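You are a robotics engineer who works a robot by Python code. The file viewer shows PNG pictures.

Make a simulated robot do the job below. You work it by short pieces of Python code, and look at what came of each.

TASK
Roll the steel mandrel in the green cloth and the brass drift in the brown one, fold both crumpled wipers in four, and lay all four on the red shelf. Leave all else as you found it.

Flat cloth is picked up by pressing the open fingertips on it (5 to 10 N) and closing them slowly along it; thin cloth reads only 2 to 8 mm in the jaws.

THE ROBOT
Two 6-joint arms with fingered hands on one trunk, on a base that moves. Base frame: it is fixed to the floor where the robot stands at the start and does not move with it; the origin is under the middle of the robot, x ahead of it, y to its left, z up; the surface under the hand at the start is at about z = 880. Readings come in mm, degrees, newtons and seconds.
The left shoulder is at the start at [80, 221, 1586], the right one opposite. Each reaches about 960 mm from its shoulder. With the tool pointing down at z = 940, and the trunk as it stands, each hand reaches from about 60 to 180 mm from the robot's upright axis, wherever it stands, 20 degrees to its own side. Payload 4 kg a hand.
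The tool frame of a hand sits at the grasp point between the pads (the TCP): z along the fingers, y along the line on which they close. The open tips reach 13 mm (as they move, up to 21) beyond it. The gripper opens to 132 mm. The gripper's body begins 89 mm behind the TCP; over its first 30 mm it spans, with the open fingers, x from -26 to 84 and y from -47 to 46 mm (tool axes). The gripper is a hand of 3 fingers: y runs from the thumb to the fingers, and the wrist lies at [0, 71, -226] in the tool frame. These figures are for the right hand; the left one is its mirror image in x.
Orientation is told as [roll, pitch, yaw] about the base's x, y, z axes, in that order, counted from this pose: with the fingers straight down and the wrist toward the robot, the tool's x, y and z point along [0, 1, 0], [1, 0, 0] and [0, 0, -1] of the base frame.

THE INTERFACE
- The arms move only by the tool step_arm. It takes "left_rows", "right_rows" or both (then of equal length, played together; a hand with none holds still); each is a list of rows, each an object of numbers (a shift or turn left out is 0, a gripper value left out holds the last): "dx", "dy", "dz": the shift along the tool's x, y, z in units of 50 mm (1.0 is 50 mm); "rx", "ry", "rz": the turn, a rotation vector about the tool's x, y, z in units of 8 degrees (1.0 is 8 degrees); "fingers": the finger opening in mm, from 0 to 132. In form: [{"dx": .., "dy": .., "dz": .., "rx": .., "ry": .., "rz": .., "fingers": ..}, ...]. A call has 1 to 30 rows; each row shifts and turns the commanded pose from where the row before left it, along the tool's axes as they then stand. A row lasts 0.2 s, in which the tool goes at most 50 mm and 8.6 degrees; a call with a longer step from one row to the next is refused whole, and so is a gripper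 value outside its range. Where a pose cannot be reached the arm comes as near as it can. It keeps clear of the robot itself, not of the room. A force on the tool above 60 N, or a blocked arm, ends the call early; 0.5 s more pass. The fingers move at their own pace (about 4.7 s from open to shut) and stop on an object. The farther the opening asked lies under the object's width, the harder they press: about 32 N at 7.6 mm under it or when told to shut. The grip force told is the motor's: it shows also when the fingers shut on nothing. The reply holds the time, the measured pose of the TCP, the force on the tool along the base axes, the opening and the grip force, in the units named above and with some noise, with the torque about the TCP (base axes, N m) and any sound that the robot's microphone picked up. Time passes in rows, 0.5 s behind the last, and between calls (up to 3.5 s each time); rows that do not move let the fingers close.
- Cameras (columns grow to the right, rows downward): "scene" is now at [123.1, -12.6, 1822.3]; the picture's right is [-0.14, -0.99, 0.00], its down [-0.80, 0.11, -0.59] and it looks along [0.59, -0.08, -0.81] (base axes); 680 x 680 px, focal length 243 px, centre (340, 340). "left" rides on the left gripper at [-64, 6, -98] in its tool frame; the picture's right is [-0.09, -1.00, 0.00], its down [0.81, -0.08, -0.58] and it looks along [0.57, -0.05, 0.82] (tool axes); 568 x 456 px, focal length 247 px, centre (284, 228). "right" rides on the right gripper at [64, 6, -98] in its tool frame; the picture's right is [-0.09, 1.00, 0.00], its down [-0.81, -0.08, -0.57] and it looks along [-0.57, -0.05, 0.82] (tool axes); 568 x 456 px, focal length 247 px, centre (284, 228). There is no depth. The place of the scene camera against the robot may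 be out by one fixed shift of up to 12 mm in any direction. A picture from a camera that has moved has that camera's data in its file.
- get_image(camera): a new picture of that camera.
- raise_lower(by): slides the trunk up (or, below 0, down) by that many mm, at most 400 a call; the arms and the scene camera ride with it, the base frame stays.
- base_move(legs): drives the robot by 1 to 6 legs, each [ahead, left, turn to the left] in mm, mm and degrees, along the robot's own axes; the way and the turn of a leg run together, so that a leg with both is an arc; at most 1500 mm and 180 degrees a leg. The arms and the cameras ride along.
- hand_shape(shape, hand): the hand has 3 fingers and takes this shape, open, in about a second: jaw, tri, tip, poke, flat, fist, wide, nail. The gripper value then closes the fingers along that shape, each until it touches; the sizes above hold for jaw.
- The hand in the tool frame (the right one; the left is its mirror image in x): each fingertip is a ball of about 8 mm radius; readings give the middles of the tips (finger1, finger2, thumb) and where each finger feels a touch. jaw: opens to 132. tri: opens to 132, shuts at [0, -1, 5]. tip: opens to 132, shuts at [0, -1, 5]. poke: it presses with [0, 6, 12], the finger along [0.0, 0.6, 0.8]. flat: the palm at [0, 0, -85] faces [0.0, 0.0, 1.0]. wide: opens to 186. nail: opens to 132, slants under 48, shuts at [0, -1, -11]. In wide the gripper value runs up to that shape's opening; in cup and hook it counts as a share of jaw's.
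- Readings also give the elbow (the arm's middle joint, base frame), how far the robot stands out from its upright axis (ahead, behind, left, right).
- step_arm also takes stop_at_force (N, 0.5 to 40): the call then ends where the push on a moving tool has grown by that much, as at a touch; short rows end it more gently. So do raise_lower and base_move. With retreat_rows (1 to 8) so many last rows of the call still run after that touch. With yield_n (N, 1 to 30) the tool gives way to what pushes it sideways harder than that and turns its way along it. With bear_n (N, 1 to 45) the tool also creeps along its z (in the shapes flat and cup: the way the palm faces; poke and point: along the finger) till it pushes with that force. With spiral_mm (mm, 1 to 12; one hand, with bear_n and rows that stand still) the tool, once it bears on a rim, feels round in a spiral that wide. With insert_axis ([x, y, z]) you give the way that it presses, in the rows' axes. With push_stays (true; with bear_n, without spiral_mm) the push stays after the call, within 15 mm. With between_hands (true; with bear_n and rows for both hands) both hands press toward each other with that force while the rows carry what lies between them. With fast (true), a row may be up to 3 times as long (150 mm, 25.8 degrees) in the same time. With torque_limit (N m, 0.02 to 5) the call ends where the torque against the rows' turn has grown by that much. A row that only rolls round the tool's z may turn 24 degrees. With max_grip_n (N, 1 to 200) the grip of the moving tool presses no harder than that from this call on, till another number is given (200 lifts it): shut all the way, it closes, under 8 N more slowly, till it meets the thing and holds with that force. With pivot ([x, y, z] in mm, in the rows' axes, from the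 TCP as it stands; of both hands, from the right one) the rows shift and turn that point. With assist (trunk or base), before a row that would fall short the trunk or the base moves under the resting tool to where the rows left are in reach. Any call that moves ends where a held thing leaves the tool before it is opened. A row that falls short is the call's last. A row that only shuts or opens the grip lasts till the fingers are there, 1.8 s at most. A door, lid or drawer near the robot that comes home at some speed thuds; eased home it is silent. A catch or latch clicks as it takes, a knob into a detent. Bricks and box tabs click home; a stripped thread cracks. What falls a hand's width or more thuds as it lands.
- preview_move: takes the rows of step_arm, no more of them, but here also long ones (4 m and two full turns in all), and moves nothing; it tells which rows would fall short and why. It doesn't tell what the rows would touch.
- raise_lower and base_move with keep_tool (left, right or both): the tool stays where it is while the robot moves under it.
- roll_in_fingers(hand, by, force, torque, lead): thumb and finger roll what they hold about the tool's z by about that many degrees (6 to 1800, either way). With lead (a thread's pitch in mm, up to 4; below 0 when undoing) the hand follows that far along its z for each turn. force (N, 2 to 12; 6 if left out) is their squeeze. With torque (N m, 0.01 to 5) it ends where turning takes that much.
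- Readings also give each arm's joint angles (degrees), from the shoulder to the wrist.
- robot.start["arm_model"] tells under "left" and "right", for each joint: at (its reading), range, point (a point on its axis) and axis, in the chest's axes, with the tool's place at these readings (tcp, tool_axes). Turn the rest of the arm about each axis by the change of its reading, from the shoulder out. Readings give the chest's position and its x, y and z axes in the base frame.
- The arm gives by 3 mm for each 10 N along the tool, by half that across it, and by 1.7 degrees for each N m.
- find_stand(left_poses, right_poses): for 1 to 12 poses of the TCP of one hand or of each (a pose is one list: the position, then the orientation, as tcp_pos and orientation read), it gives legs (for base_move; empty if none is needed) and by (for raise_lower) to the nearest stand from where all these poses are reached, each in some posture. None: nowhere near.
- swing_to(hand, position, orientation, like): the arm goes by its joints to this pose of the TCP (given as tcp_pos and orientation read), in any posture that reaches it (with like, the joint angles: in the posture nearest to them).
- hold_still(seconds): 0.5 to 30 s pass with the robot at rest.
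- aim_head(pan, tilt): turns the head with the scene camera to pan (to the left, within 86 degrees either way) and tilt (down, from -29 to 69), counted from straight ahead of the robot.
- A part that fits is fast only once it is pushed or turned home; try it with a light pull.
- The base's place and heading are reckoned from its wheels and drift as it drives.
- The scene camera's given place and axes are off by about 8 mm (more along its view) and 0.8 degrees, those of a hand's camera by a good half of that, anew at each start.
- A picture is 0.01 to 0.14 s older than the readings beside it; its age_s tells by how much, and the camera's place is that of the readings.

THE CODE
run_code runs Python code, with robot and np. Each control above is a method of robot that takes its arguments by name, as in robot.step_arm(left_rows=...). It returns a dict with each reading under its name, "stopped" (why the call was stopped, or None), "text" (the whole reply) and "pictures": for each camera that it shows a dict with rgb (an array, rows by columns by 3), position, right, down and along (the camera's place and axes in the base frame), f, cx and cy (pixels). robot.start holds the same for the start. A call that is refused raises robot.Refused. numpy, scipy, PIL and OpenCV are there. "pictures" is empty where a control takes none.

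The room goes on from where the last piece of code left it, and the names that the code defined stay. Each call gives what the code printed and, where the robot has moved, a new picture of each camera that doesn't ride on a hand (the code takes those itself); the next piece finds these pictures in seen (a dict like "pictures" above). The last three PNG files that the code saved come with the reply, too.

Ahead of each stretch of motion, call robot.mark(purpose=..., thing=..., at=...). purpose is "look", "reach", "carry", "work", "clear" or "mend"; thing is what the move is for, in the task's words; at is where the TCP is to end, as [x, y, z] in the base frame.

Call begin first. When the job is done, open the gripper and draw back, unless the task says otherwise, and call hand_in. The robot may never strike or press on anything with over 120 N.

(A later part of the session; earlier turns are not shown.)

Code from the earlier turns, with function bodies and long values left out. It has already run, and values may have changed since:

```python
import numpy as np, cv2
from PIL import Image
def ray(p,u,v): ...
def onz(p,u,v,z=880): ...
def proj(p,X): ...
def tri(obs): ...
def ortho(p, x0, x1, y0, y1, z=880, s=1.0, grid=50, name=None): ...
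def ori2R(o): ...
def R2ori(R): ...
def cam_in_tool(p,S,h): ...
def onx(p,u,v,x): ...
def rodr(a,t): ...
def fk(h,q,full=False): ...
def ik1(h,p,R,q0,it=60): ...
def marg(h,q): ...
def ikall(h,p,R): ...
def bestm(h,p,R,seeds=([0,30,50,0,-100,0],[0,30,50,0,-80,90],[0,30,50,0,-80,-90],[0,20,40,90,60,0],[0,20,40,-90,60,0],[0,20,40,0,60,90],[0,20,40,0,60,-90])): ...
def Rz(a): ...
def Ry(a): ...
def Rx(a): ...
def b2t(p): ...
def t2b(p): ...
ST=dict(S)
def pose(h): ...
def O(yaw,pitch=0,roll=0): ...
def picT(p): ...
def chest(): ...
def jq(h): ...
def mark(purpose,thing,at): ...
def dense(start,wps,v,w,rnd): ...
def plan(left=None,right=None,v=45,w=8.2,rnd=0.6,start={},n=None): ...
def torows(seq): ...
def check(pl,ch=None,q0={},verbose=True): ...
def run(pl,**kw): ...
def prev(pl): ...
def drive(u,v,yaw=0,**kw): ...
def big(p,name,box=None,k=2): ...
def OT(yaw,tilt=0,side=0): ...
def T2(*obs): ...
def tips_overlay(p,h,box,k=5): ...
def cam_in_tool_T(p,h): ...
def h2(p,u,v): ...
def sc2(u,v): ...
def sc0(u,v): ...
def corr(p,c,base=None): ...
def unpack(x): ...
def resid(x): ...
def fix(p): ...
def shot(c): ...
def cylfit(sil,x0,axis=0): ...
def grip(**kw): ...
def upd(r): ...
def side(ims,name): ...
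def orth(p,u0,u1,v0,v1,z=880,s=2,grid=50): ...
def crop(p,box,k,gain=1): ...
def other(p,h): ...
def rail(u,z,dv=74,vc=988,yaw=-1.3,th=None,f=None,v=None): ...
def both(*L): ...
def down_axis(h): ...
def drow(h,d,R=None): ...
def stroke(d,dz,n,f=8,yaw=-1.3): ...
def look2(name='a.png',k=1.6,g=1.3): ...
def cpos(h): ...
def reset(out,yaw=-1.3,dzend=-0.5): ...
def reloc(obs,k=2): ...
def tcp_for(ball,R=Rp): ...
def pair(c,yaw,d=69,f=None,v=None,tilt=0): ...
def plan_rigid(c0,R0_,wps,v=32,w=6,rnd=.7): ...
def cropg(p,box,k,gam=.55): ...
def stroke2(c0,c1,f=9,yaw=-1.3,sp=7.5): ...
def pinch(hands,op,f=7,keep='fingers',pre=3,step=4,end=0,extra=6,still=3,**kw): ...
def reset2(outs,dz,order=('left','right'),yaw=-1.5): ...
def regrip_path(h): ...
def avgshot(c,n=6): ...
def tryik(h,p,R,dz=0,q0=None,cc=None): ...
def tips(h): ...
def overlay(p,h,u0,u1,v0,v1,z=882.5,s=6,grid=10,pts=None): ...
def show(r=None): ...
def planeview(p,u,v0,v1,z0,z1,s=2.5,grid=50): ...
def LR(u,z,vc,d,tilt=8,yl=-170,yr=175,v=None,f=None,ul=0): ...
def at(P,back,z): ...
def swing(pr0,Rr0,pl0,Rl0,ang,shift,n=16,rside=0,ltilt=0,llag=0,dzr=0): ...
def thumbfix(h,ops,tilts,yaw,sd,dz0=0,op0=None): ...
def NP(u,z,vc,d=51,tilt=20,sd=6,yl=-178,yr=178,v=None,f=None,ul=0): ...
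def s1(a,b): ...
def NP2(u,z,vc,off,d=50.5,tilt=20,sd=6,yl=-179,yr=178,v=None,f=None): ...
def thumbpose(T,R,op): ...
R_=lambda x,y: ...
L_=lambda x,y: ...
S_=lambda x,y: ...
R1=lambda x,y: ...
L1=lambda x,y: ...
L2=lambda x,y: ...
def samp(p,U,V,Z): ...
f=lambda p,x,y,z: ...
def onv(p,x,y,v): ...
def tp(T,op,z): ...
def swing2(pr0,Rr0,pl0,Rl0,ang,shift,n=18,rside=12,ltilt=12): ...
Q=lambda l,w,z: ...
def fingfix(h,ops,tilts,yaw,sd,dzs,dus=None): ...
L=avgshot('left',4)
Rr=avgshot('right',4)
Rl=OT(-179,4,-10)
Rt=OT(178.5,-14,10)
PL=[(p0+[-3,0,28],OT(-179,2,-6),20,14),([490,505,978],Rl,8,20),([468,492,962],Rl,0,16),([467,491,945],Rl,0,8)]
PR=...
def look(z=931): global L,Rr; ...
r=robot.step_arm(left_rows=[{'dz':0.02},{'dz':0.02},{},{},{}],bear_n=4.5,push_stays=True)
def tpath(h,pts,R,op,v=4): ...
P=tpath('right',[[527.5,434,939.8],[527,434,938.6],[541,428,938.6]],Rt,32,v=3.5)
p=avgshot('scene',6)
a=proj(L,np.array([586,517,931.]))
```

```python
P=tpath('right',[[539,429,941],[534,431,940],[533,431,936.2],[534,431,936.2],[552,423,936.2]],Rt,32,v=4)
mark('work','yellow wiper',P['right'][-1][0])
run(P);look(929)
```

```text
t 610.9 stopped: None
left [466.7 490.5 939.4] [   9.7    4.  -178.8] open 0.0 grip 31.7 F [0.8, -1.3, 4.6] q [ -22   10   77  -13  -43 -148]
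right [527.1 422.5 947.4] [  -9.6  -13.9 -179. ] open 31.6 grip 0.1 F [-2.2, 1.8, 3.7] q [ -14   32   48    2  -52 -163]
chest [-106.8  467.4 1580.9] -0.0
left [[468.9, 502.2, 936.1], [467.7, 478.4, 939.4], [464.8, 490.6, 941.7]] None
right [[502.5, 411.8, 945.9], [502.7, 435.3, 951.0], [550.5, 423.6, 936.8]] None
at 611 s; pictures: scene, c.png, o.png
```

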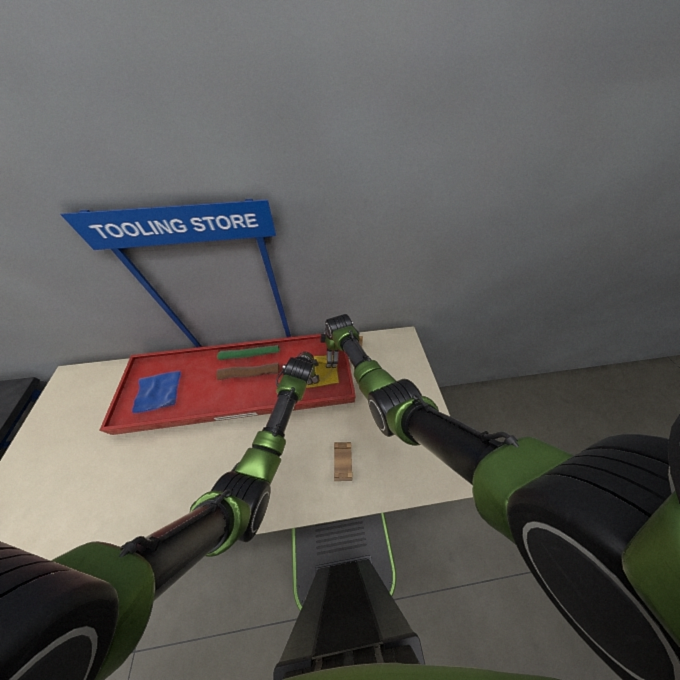

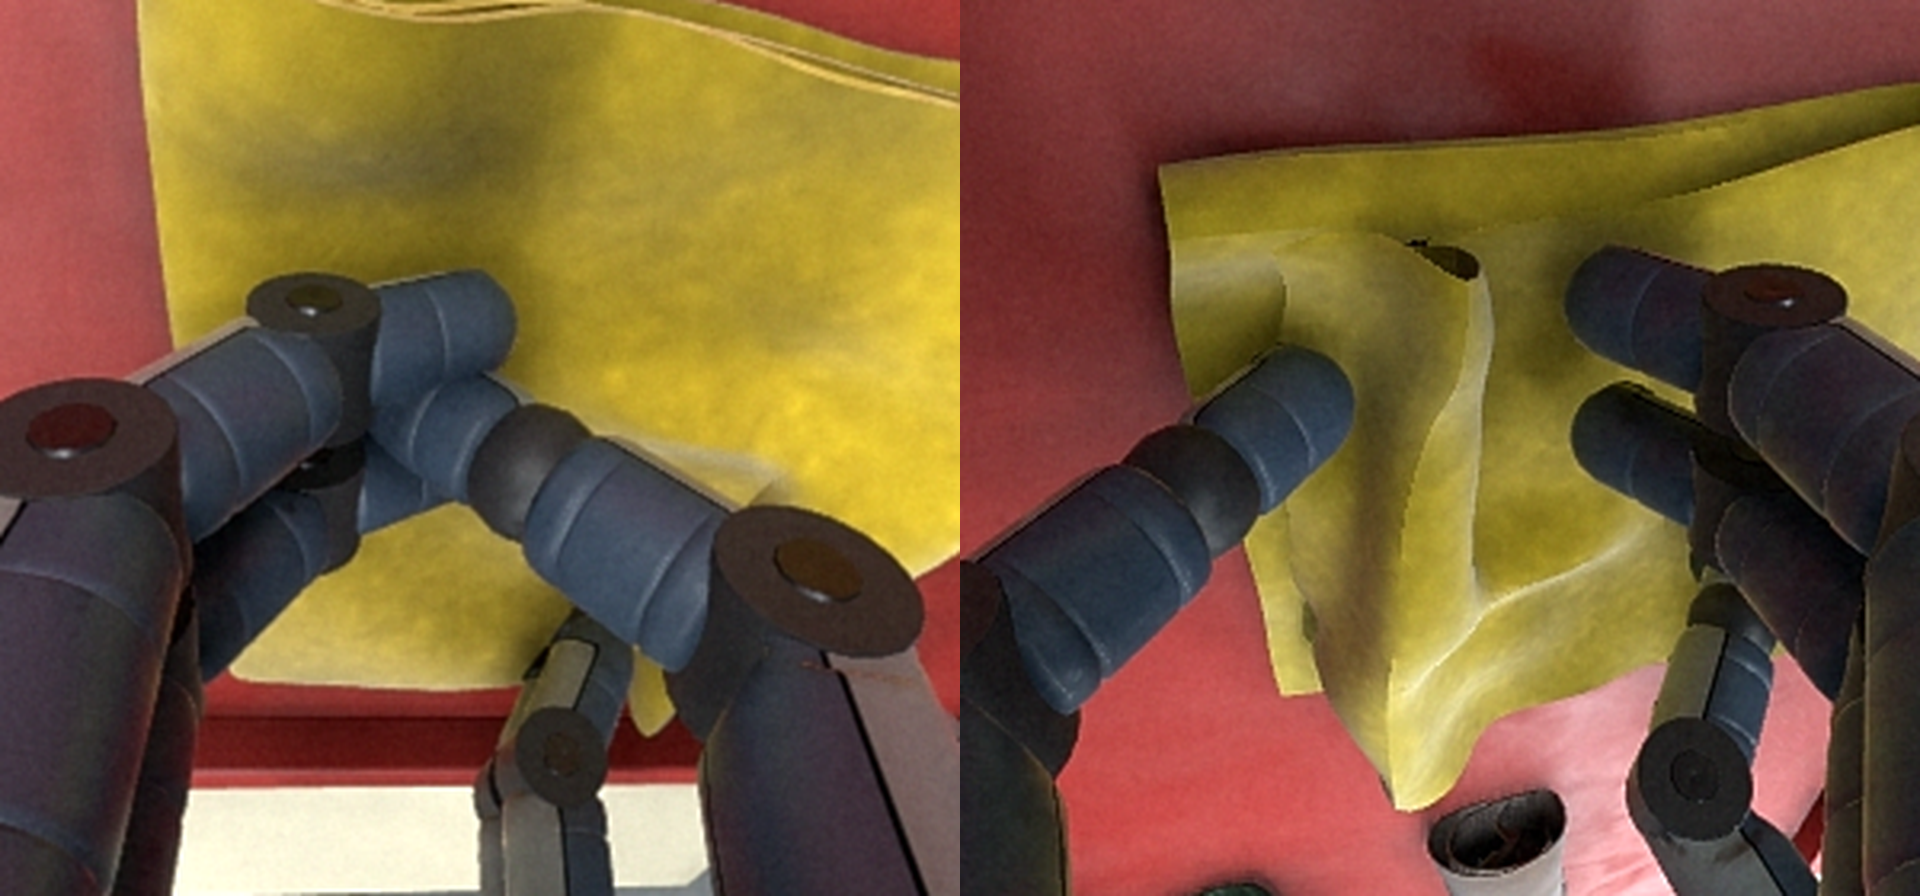

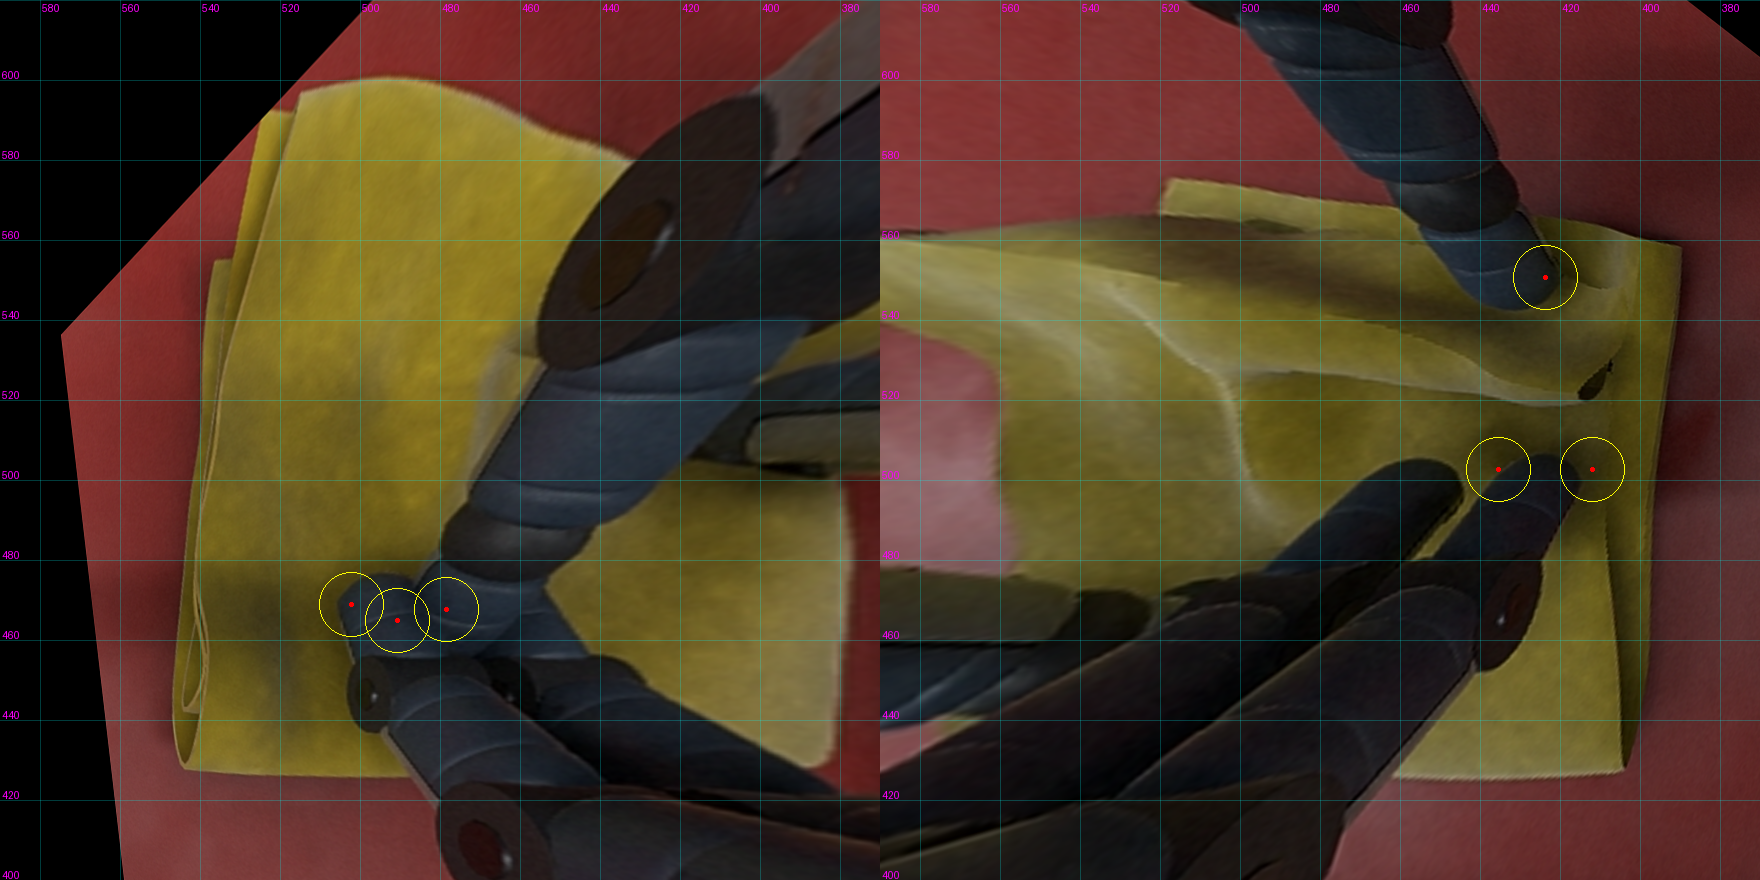

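```python
P=tpath('right',[[549,425,942.5],[538,431,942.5],[533,433,940],[533,433,937.3],[534,433,937.3],[551,427,937.3]],Rt,32,v=4.5)
mark('work','yellow wiper',P['right'][-1][0])
run(P);look(929)
```

```text
t 614.2 stopped: None
left [466.5 490.2 939.2] [   9.7    3.9 -178.8] open 0.0 grip 31.9 F [0.6, -1.4, 4.5] q [ -22   10   77  -13  -43 -148]
right [527.5 425.8 947.7] [  -9.6  -13.9 -179. ] open 30.6 grip 0.1 F [-2.2, 2.3, 3.7] q [ -15   32   48    1  -52 -162]
chest [-106.7  467.4 1580.9] -0.0
left [[469.4, 502.4, 936.5], [467.5, 478.1, 939.2], [464.7, 490.3, 941.5]] None
right [[502.9, 415.2, 946.2], [503.1, 438.7, 951.3], [549.5, 426.3, 938.1]] None
at 614 s; pictures: scene, c.png, o.png
```

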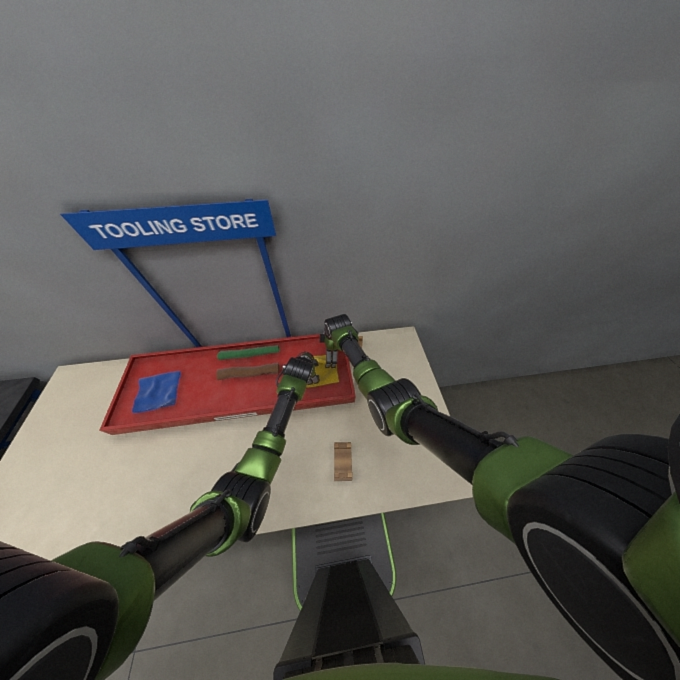

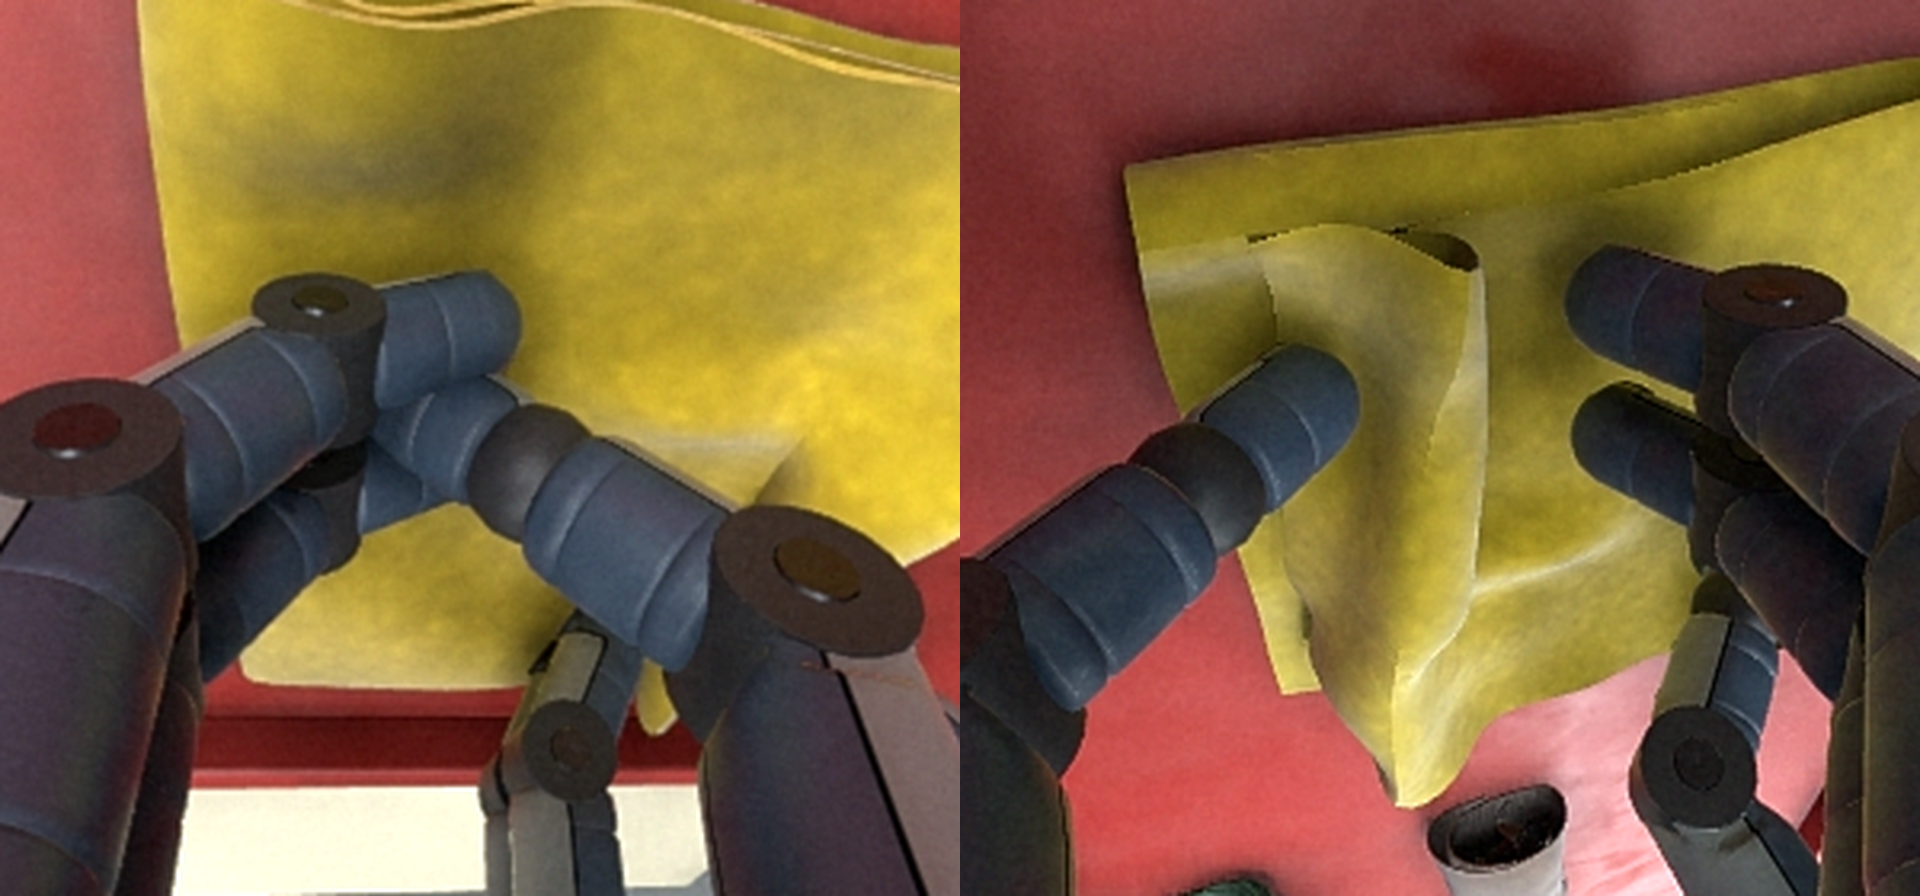

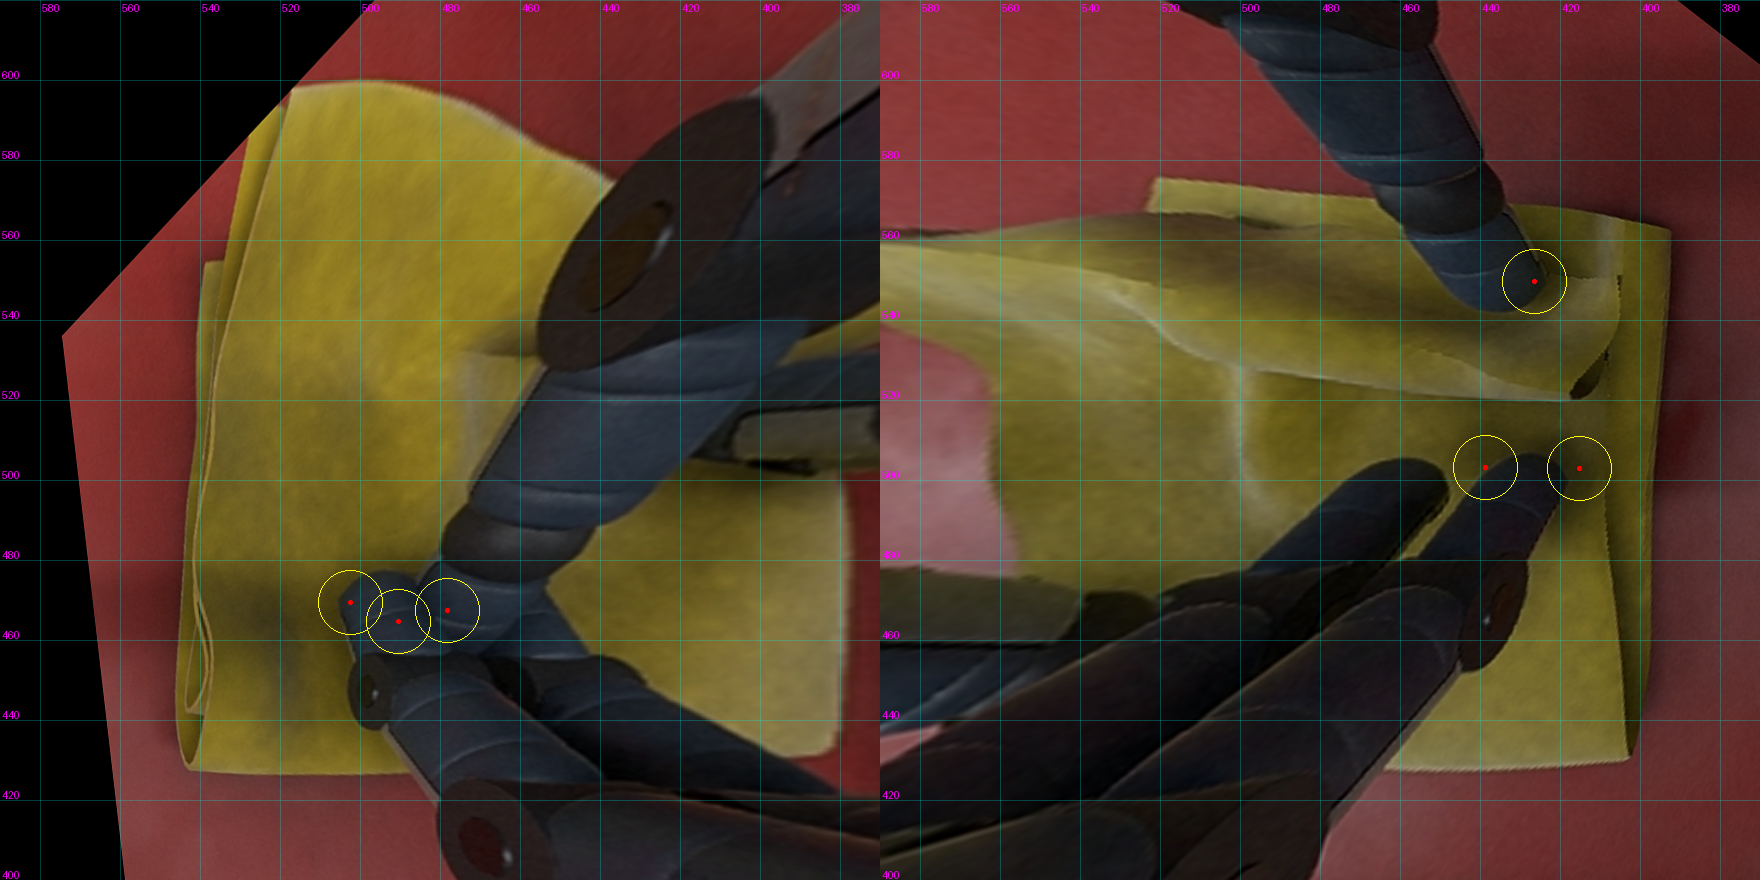

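```python
P=tpath('right',[[551,426,938.6],[566,421,938.4]],Rt,32,v=3)
mark('work','yellow wiper',P['right'][-1][0])
run(P);look(929)
```

```text
t 616.5 stopped: None
left [466.7 490.1 939. ] [   9.7    3.9 -178.8] open 0.0 grip 31.7 F [0.9, -1.6, 4.3] q [ -22   10   77  -13  -43 -148]
right [545.1 420.3 948.9] [  -9.6  -13.8 -179. ] open 30.4 grip 0.0 F [-1.2, 1.2, 3.0] q [ -14   36   41    2  -49 -164]
chest [-106.3  467.3 1580.9] -0.0
left [[469.6, 502.3, 936.3], [467.7, 478.0, 939.0], [463.7, 489.4, 939.7]] None
right [[520.5, 409.7, 947.4], [520.7, 433.1, 952.4], [569.3, 421.8, 937.6]] None
at 616 s; pictures: scene, c.png, o.png
```

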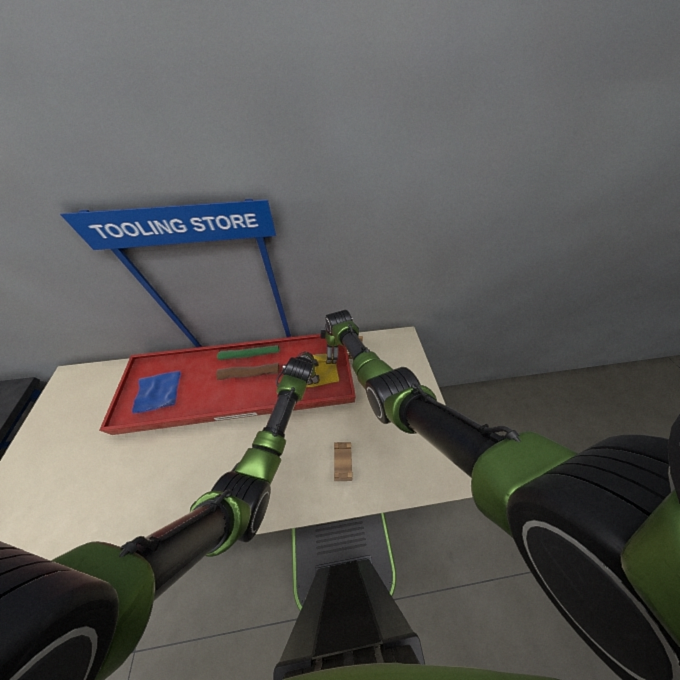

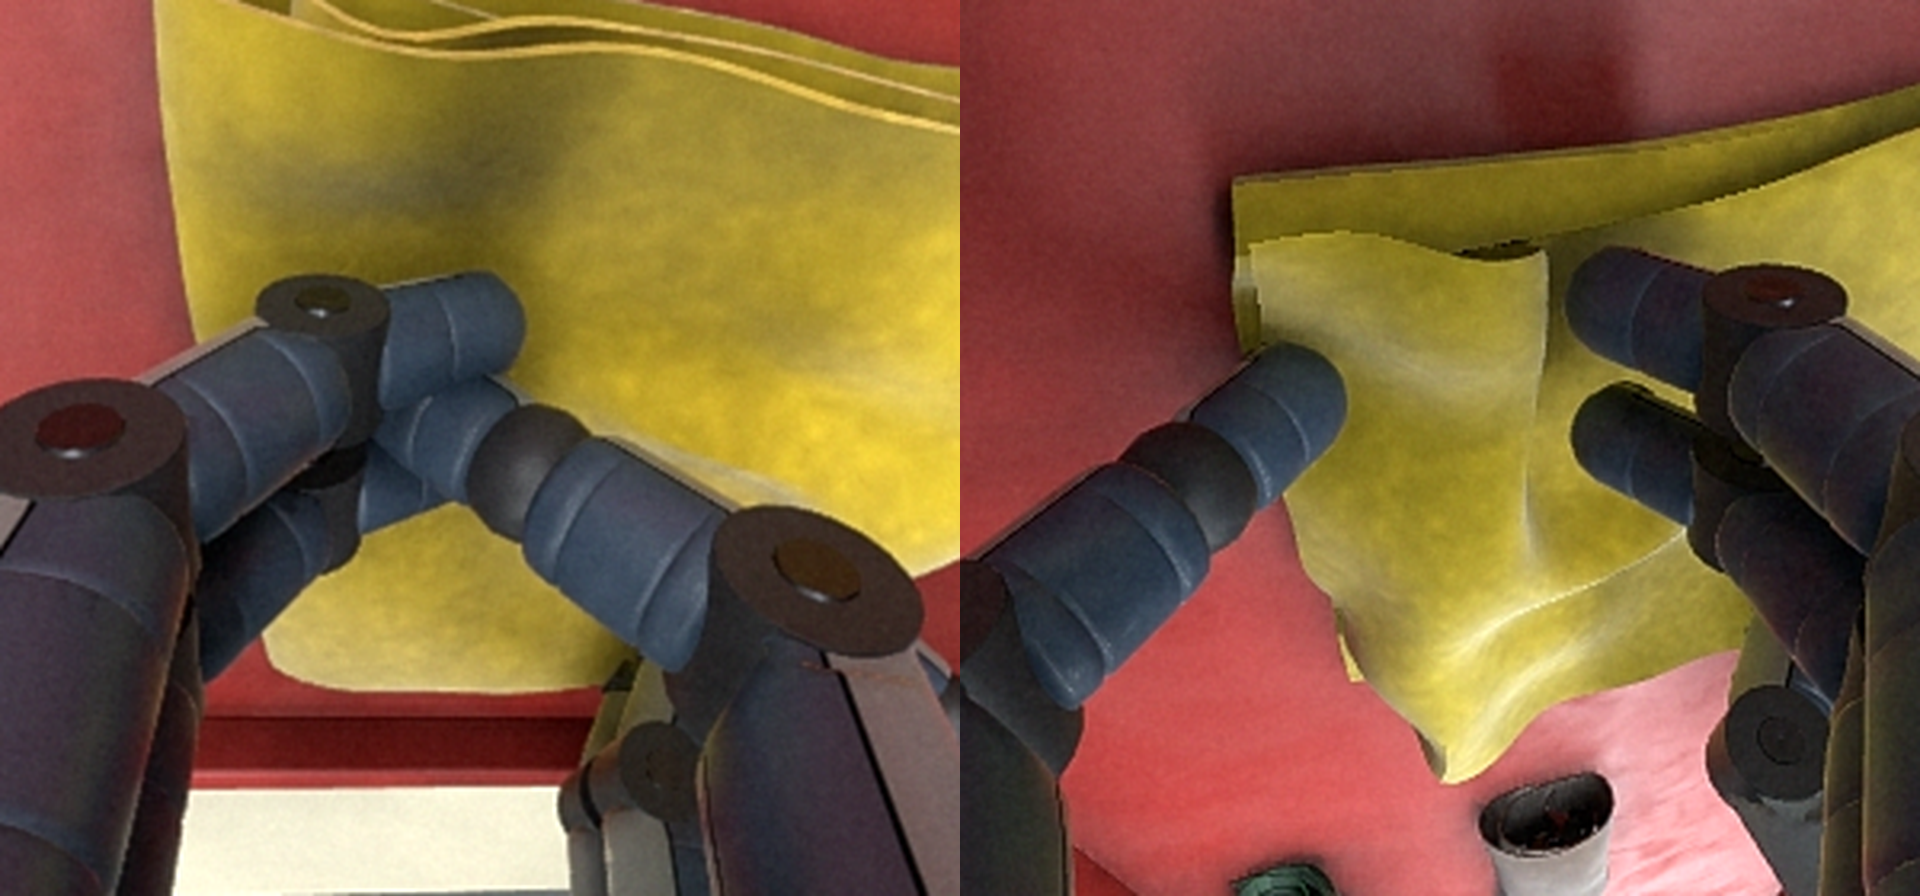

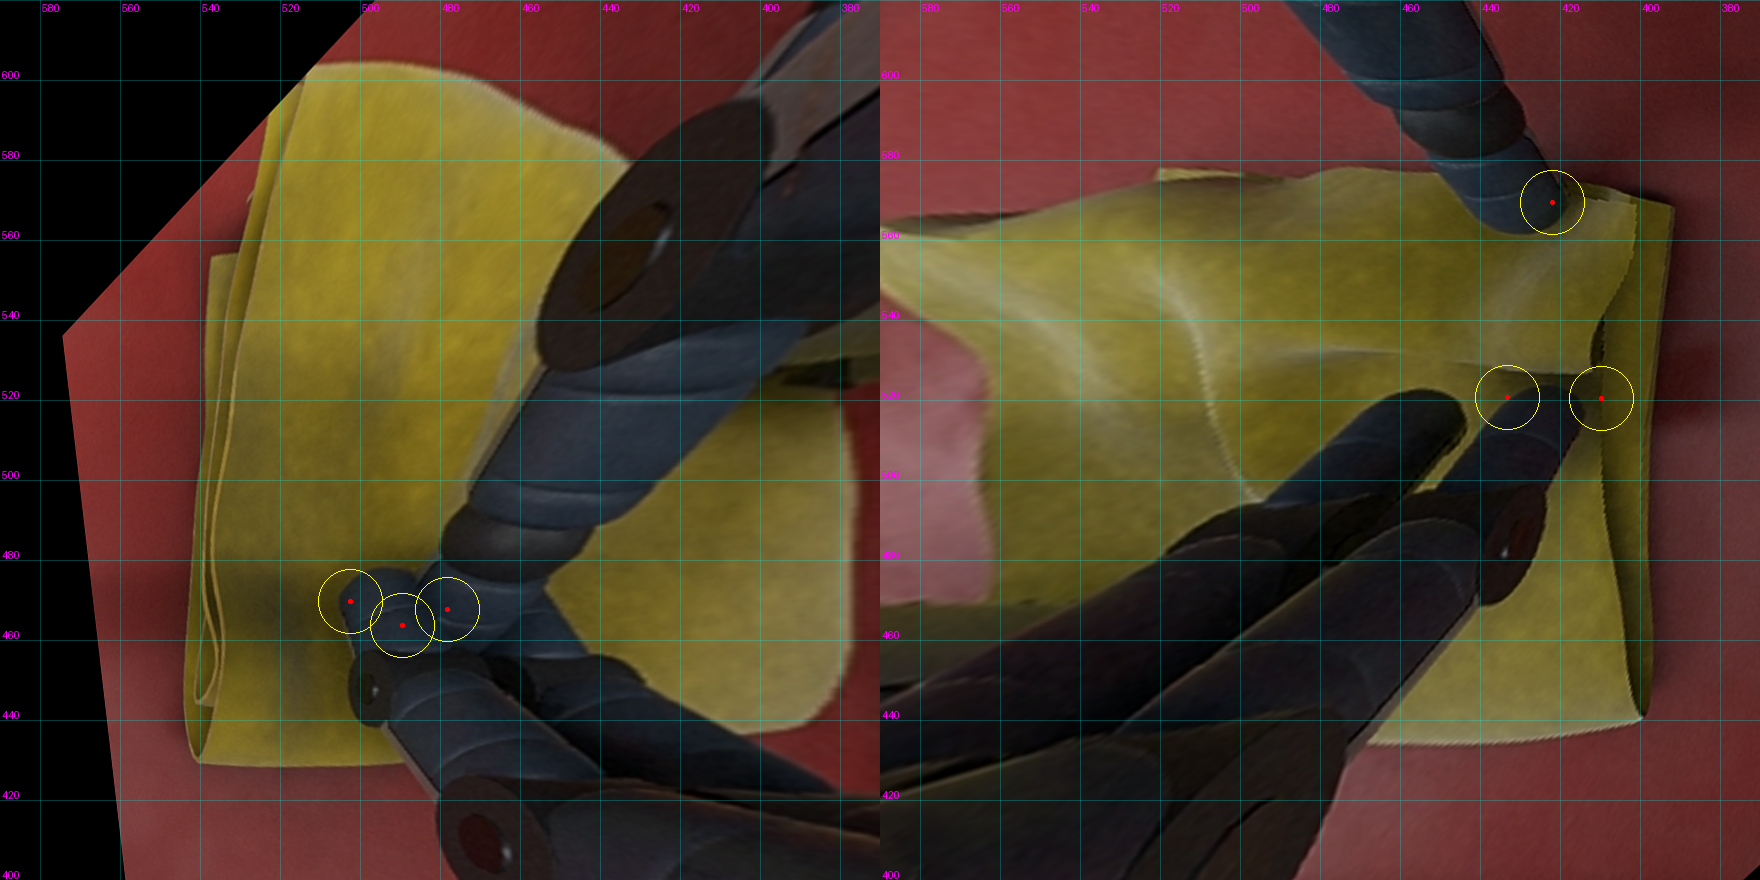

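```python
mark('work','yellow wiper',pose('right')[0]+[0,0,-2])
r=robot.step_arm(right_rows=[{'dz':0.02},{},{},{}],bear_n=5,push_stays=True);show(r)
p0=pose('left')[0]
P=plan(left=[([p0[0]-1,p0[1],941.4],None,None,3),([p0[0]-16,p0[1]+8,941.4],None,None,3)],v=3,rnd=0.4)
mark('work','yellow wiper',P['left'][-1][0])
run(P);look(929)
side([Image.fromarray(L['rgb']).resize((965,775)),Image.fromarray(Rr['rgb']).resize((965,775))],'c.png')
```

```text
t 617.5 stopped: None
left [466.7 490.1 939. ] [   9.7    3.9 -178.8] open 0.0 grip 32.3 F [0.6, -1.5, 4.3] q [ -22   10   77  -13  -43 -148]
right [545.6 420.6 947.5] [  -9.6  -13.7 -179. ] open 31.5 grip 0.0 F [0.1, 1.0, 4.4] q [ -14   36   40    2  -49 -164]
chest [-106.3  467.3 1580.9] -0.0
t 620.1 stopped: None
left [450.9 498.  940.2] [   9.7    3.9 -178.8] open 0.0 grip 32.1 F [0.5, -0.8, 1.5] q [ -21    7   81  -12  -44 -148]
right [545.4 420.5 947.9] [  -9.5  -13.6 -179. ] open 30.9 grip 0.1 F [-0.5, 1.3, 5.2] q [ -14   36   41    2  -49 -164]
chest [-106.4  467.5 1580.9] -0.0
left [[453.7, 510.2, 937.5], [451.8, 485.9, 940.2], [447.8, 497.3, 940.9]] None
right [[520.8, 409.9, 946.3], [521.0, 433.4, 951.3], [568.1, 421.3, 938.7]] None
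at 620 s; pictures: scene, o.png, c.png
```

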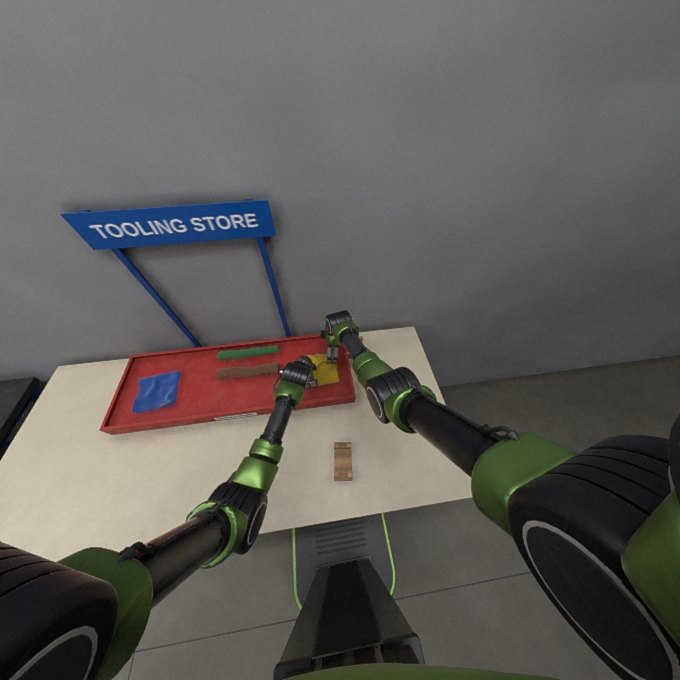

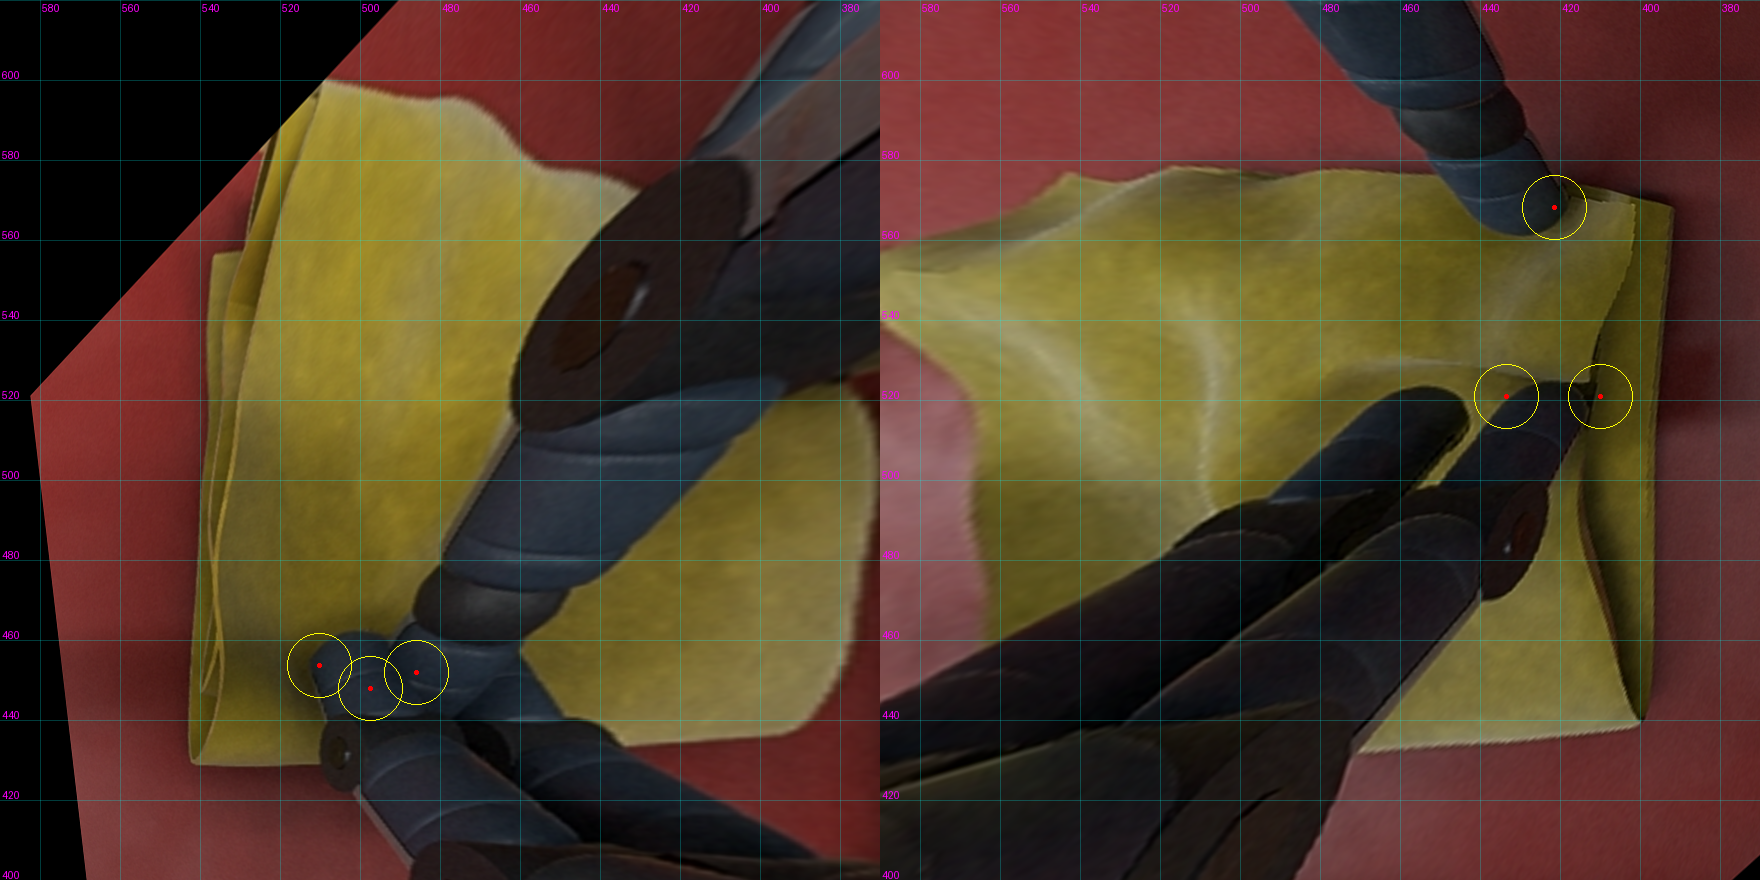

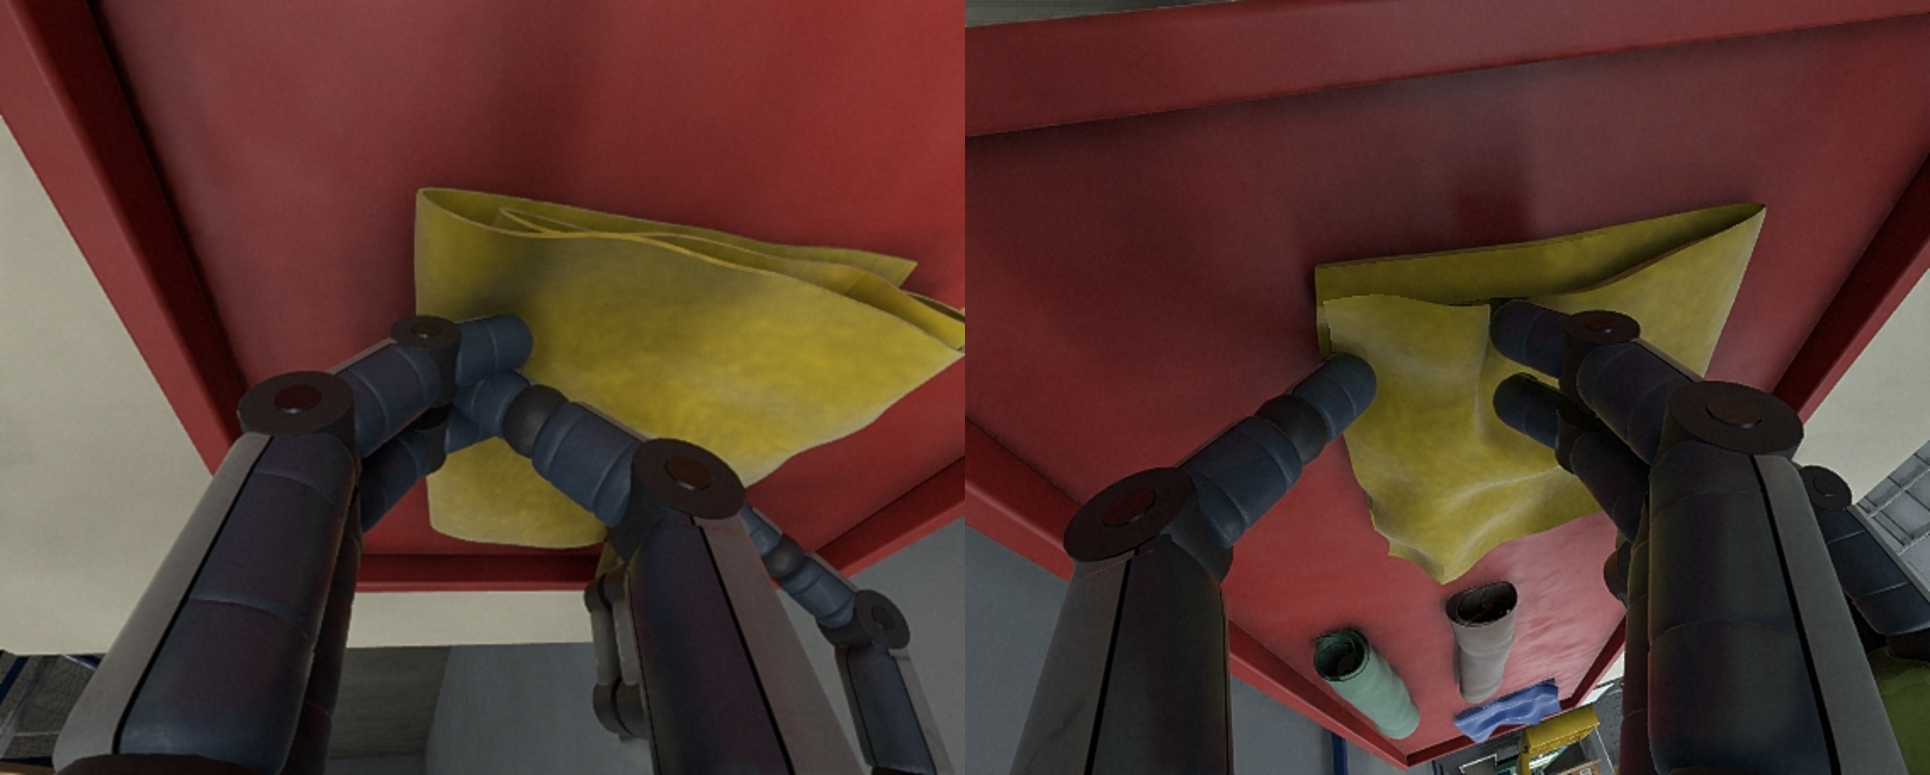

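```python
pl,_=pose('left');pr,_=pose('right')
RL=OT(179,-12,-10);RR=OT(179,4,10)
PL=[(pl+[0,2,22],None,4,12),([500,520,985],OT(180,-5,-10),18,22),(thumbpose([574,522,972],RL,32),RL,32,18)]
PR=[(pr+[0,0,20],None,30,10),([505,435,975],OT(179,-4,10),14,20),([478,450,962],RR,2,14)]
P=plan(left=PL,right=PR,v=16,w=5);print(len(P['left']));prev(P)
mark('reach','yellow wiper',P['left'][-1][0])
run(P);look(929)
side([Image.fromarray(L['rgb']).resize((965,775)),Image.fromarray(Rr['rgb']).resize((965,775))],'c.png')
```

```text
12
every row is in reach
left fingertips at the last pose, as now bent (base frame): [[1090.0, 61.0, 977.0], [1086.0, 38.0, 981.0], [1084.0, 51.0, 982.0]]
right fingertips at the last pose, as now bent (base frame): [[981.0, -26.0, 951.0], [984.0, -2.0, 956.0], [1031.0, -20.0, 958.0]]
t 623.0 stopped: None
left [551.2 524.5 980.4] [ 10.8 -11.6 177.2] open 30.9 grip 0.0 F [0.0, -0.2, 0.9] q [ -12   32   53    4  -55 -167]
right [476.3 450.1 960.8] [-10.2   3.2 178.1] open 0.0 grip 2.7 F [0.8, 0.1, 0.4] q [ -22   11   79  -12  -47 -148]
chest [-105.4  467.5 1580.9] -0.0
left [[527.5, 536.6, 978.1], [526.6, 513.0, 983.1], [575.3, 522.8, 971.7]] None
right [[472.9, 439.8, 954.0], [474.3, 463.4, 958.6], [478.1, 451.0, 959.1]] None
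at 623 s; pictures: scene, o.png, c.png
```

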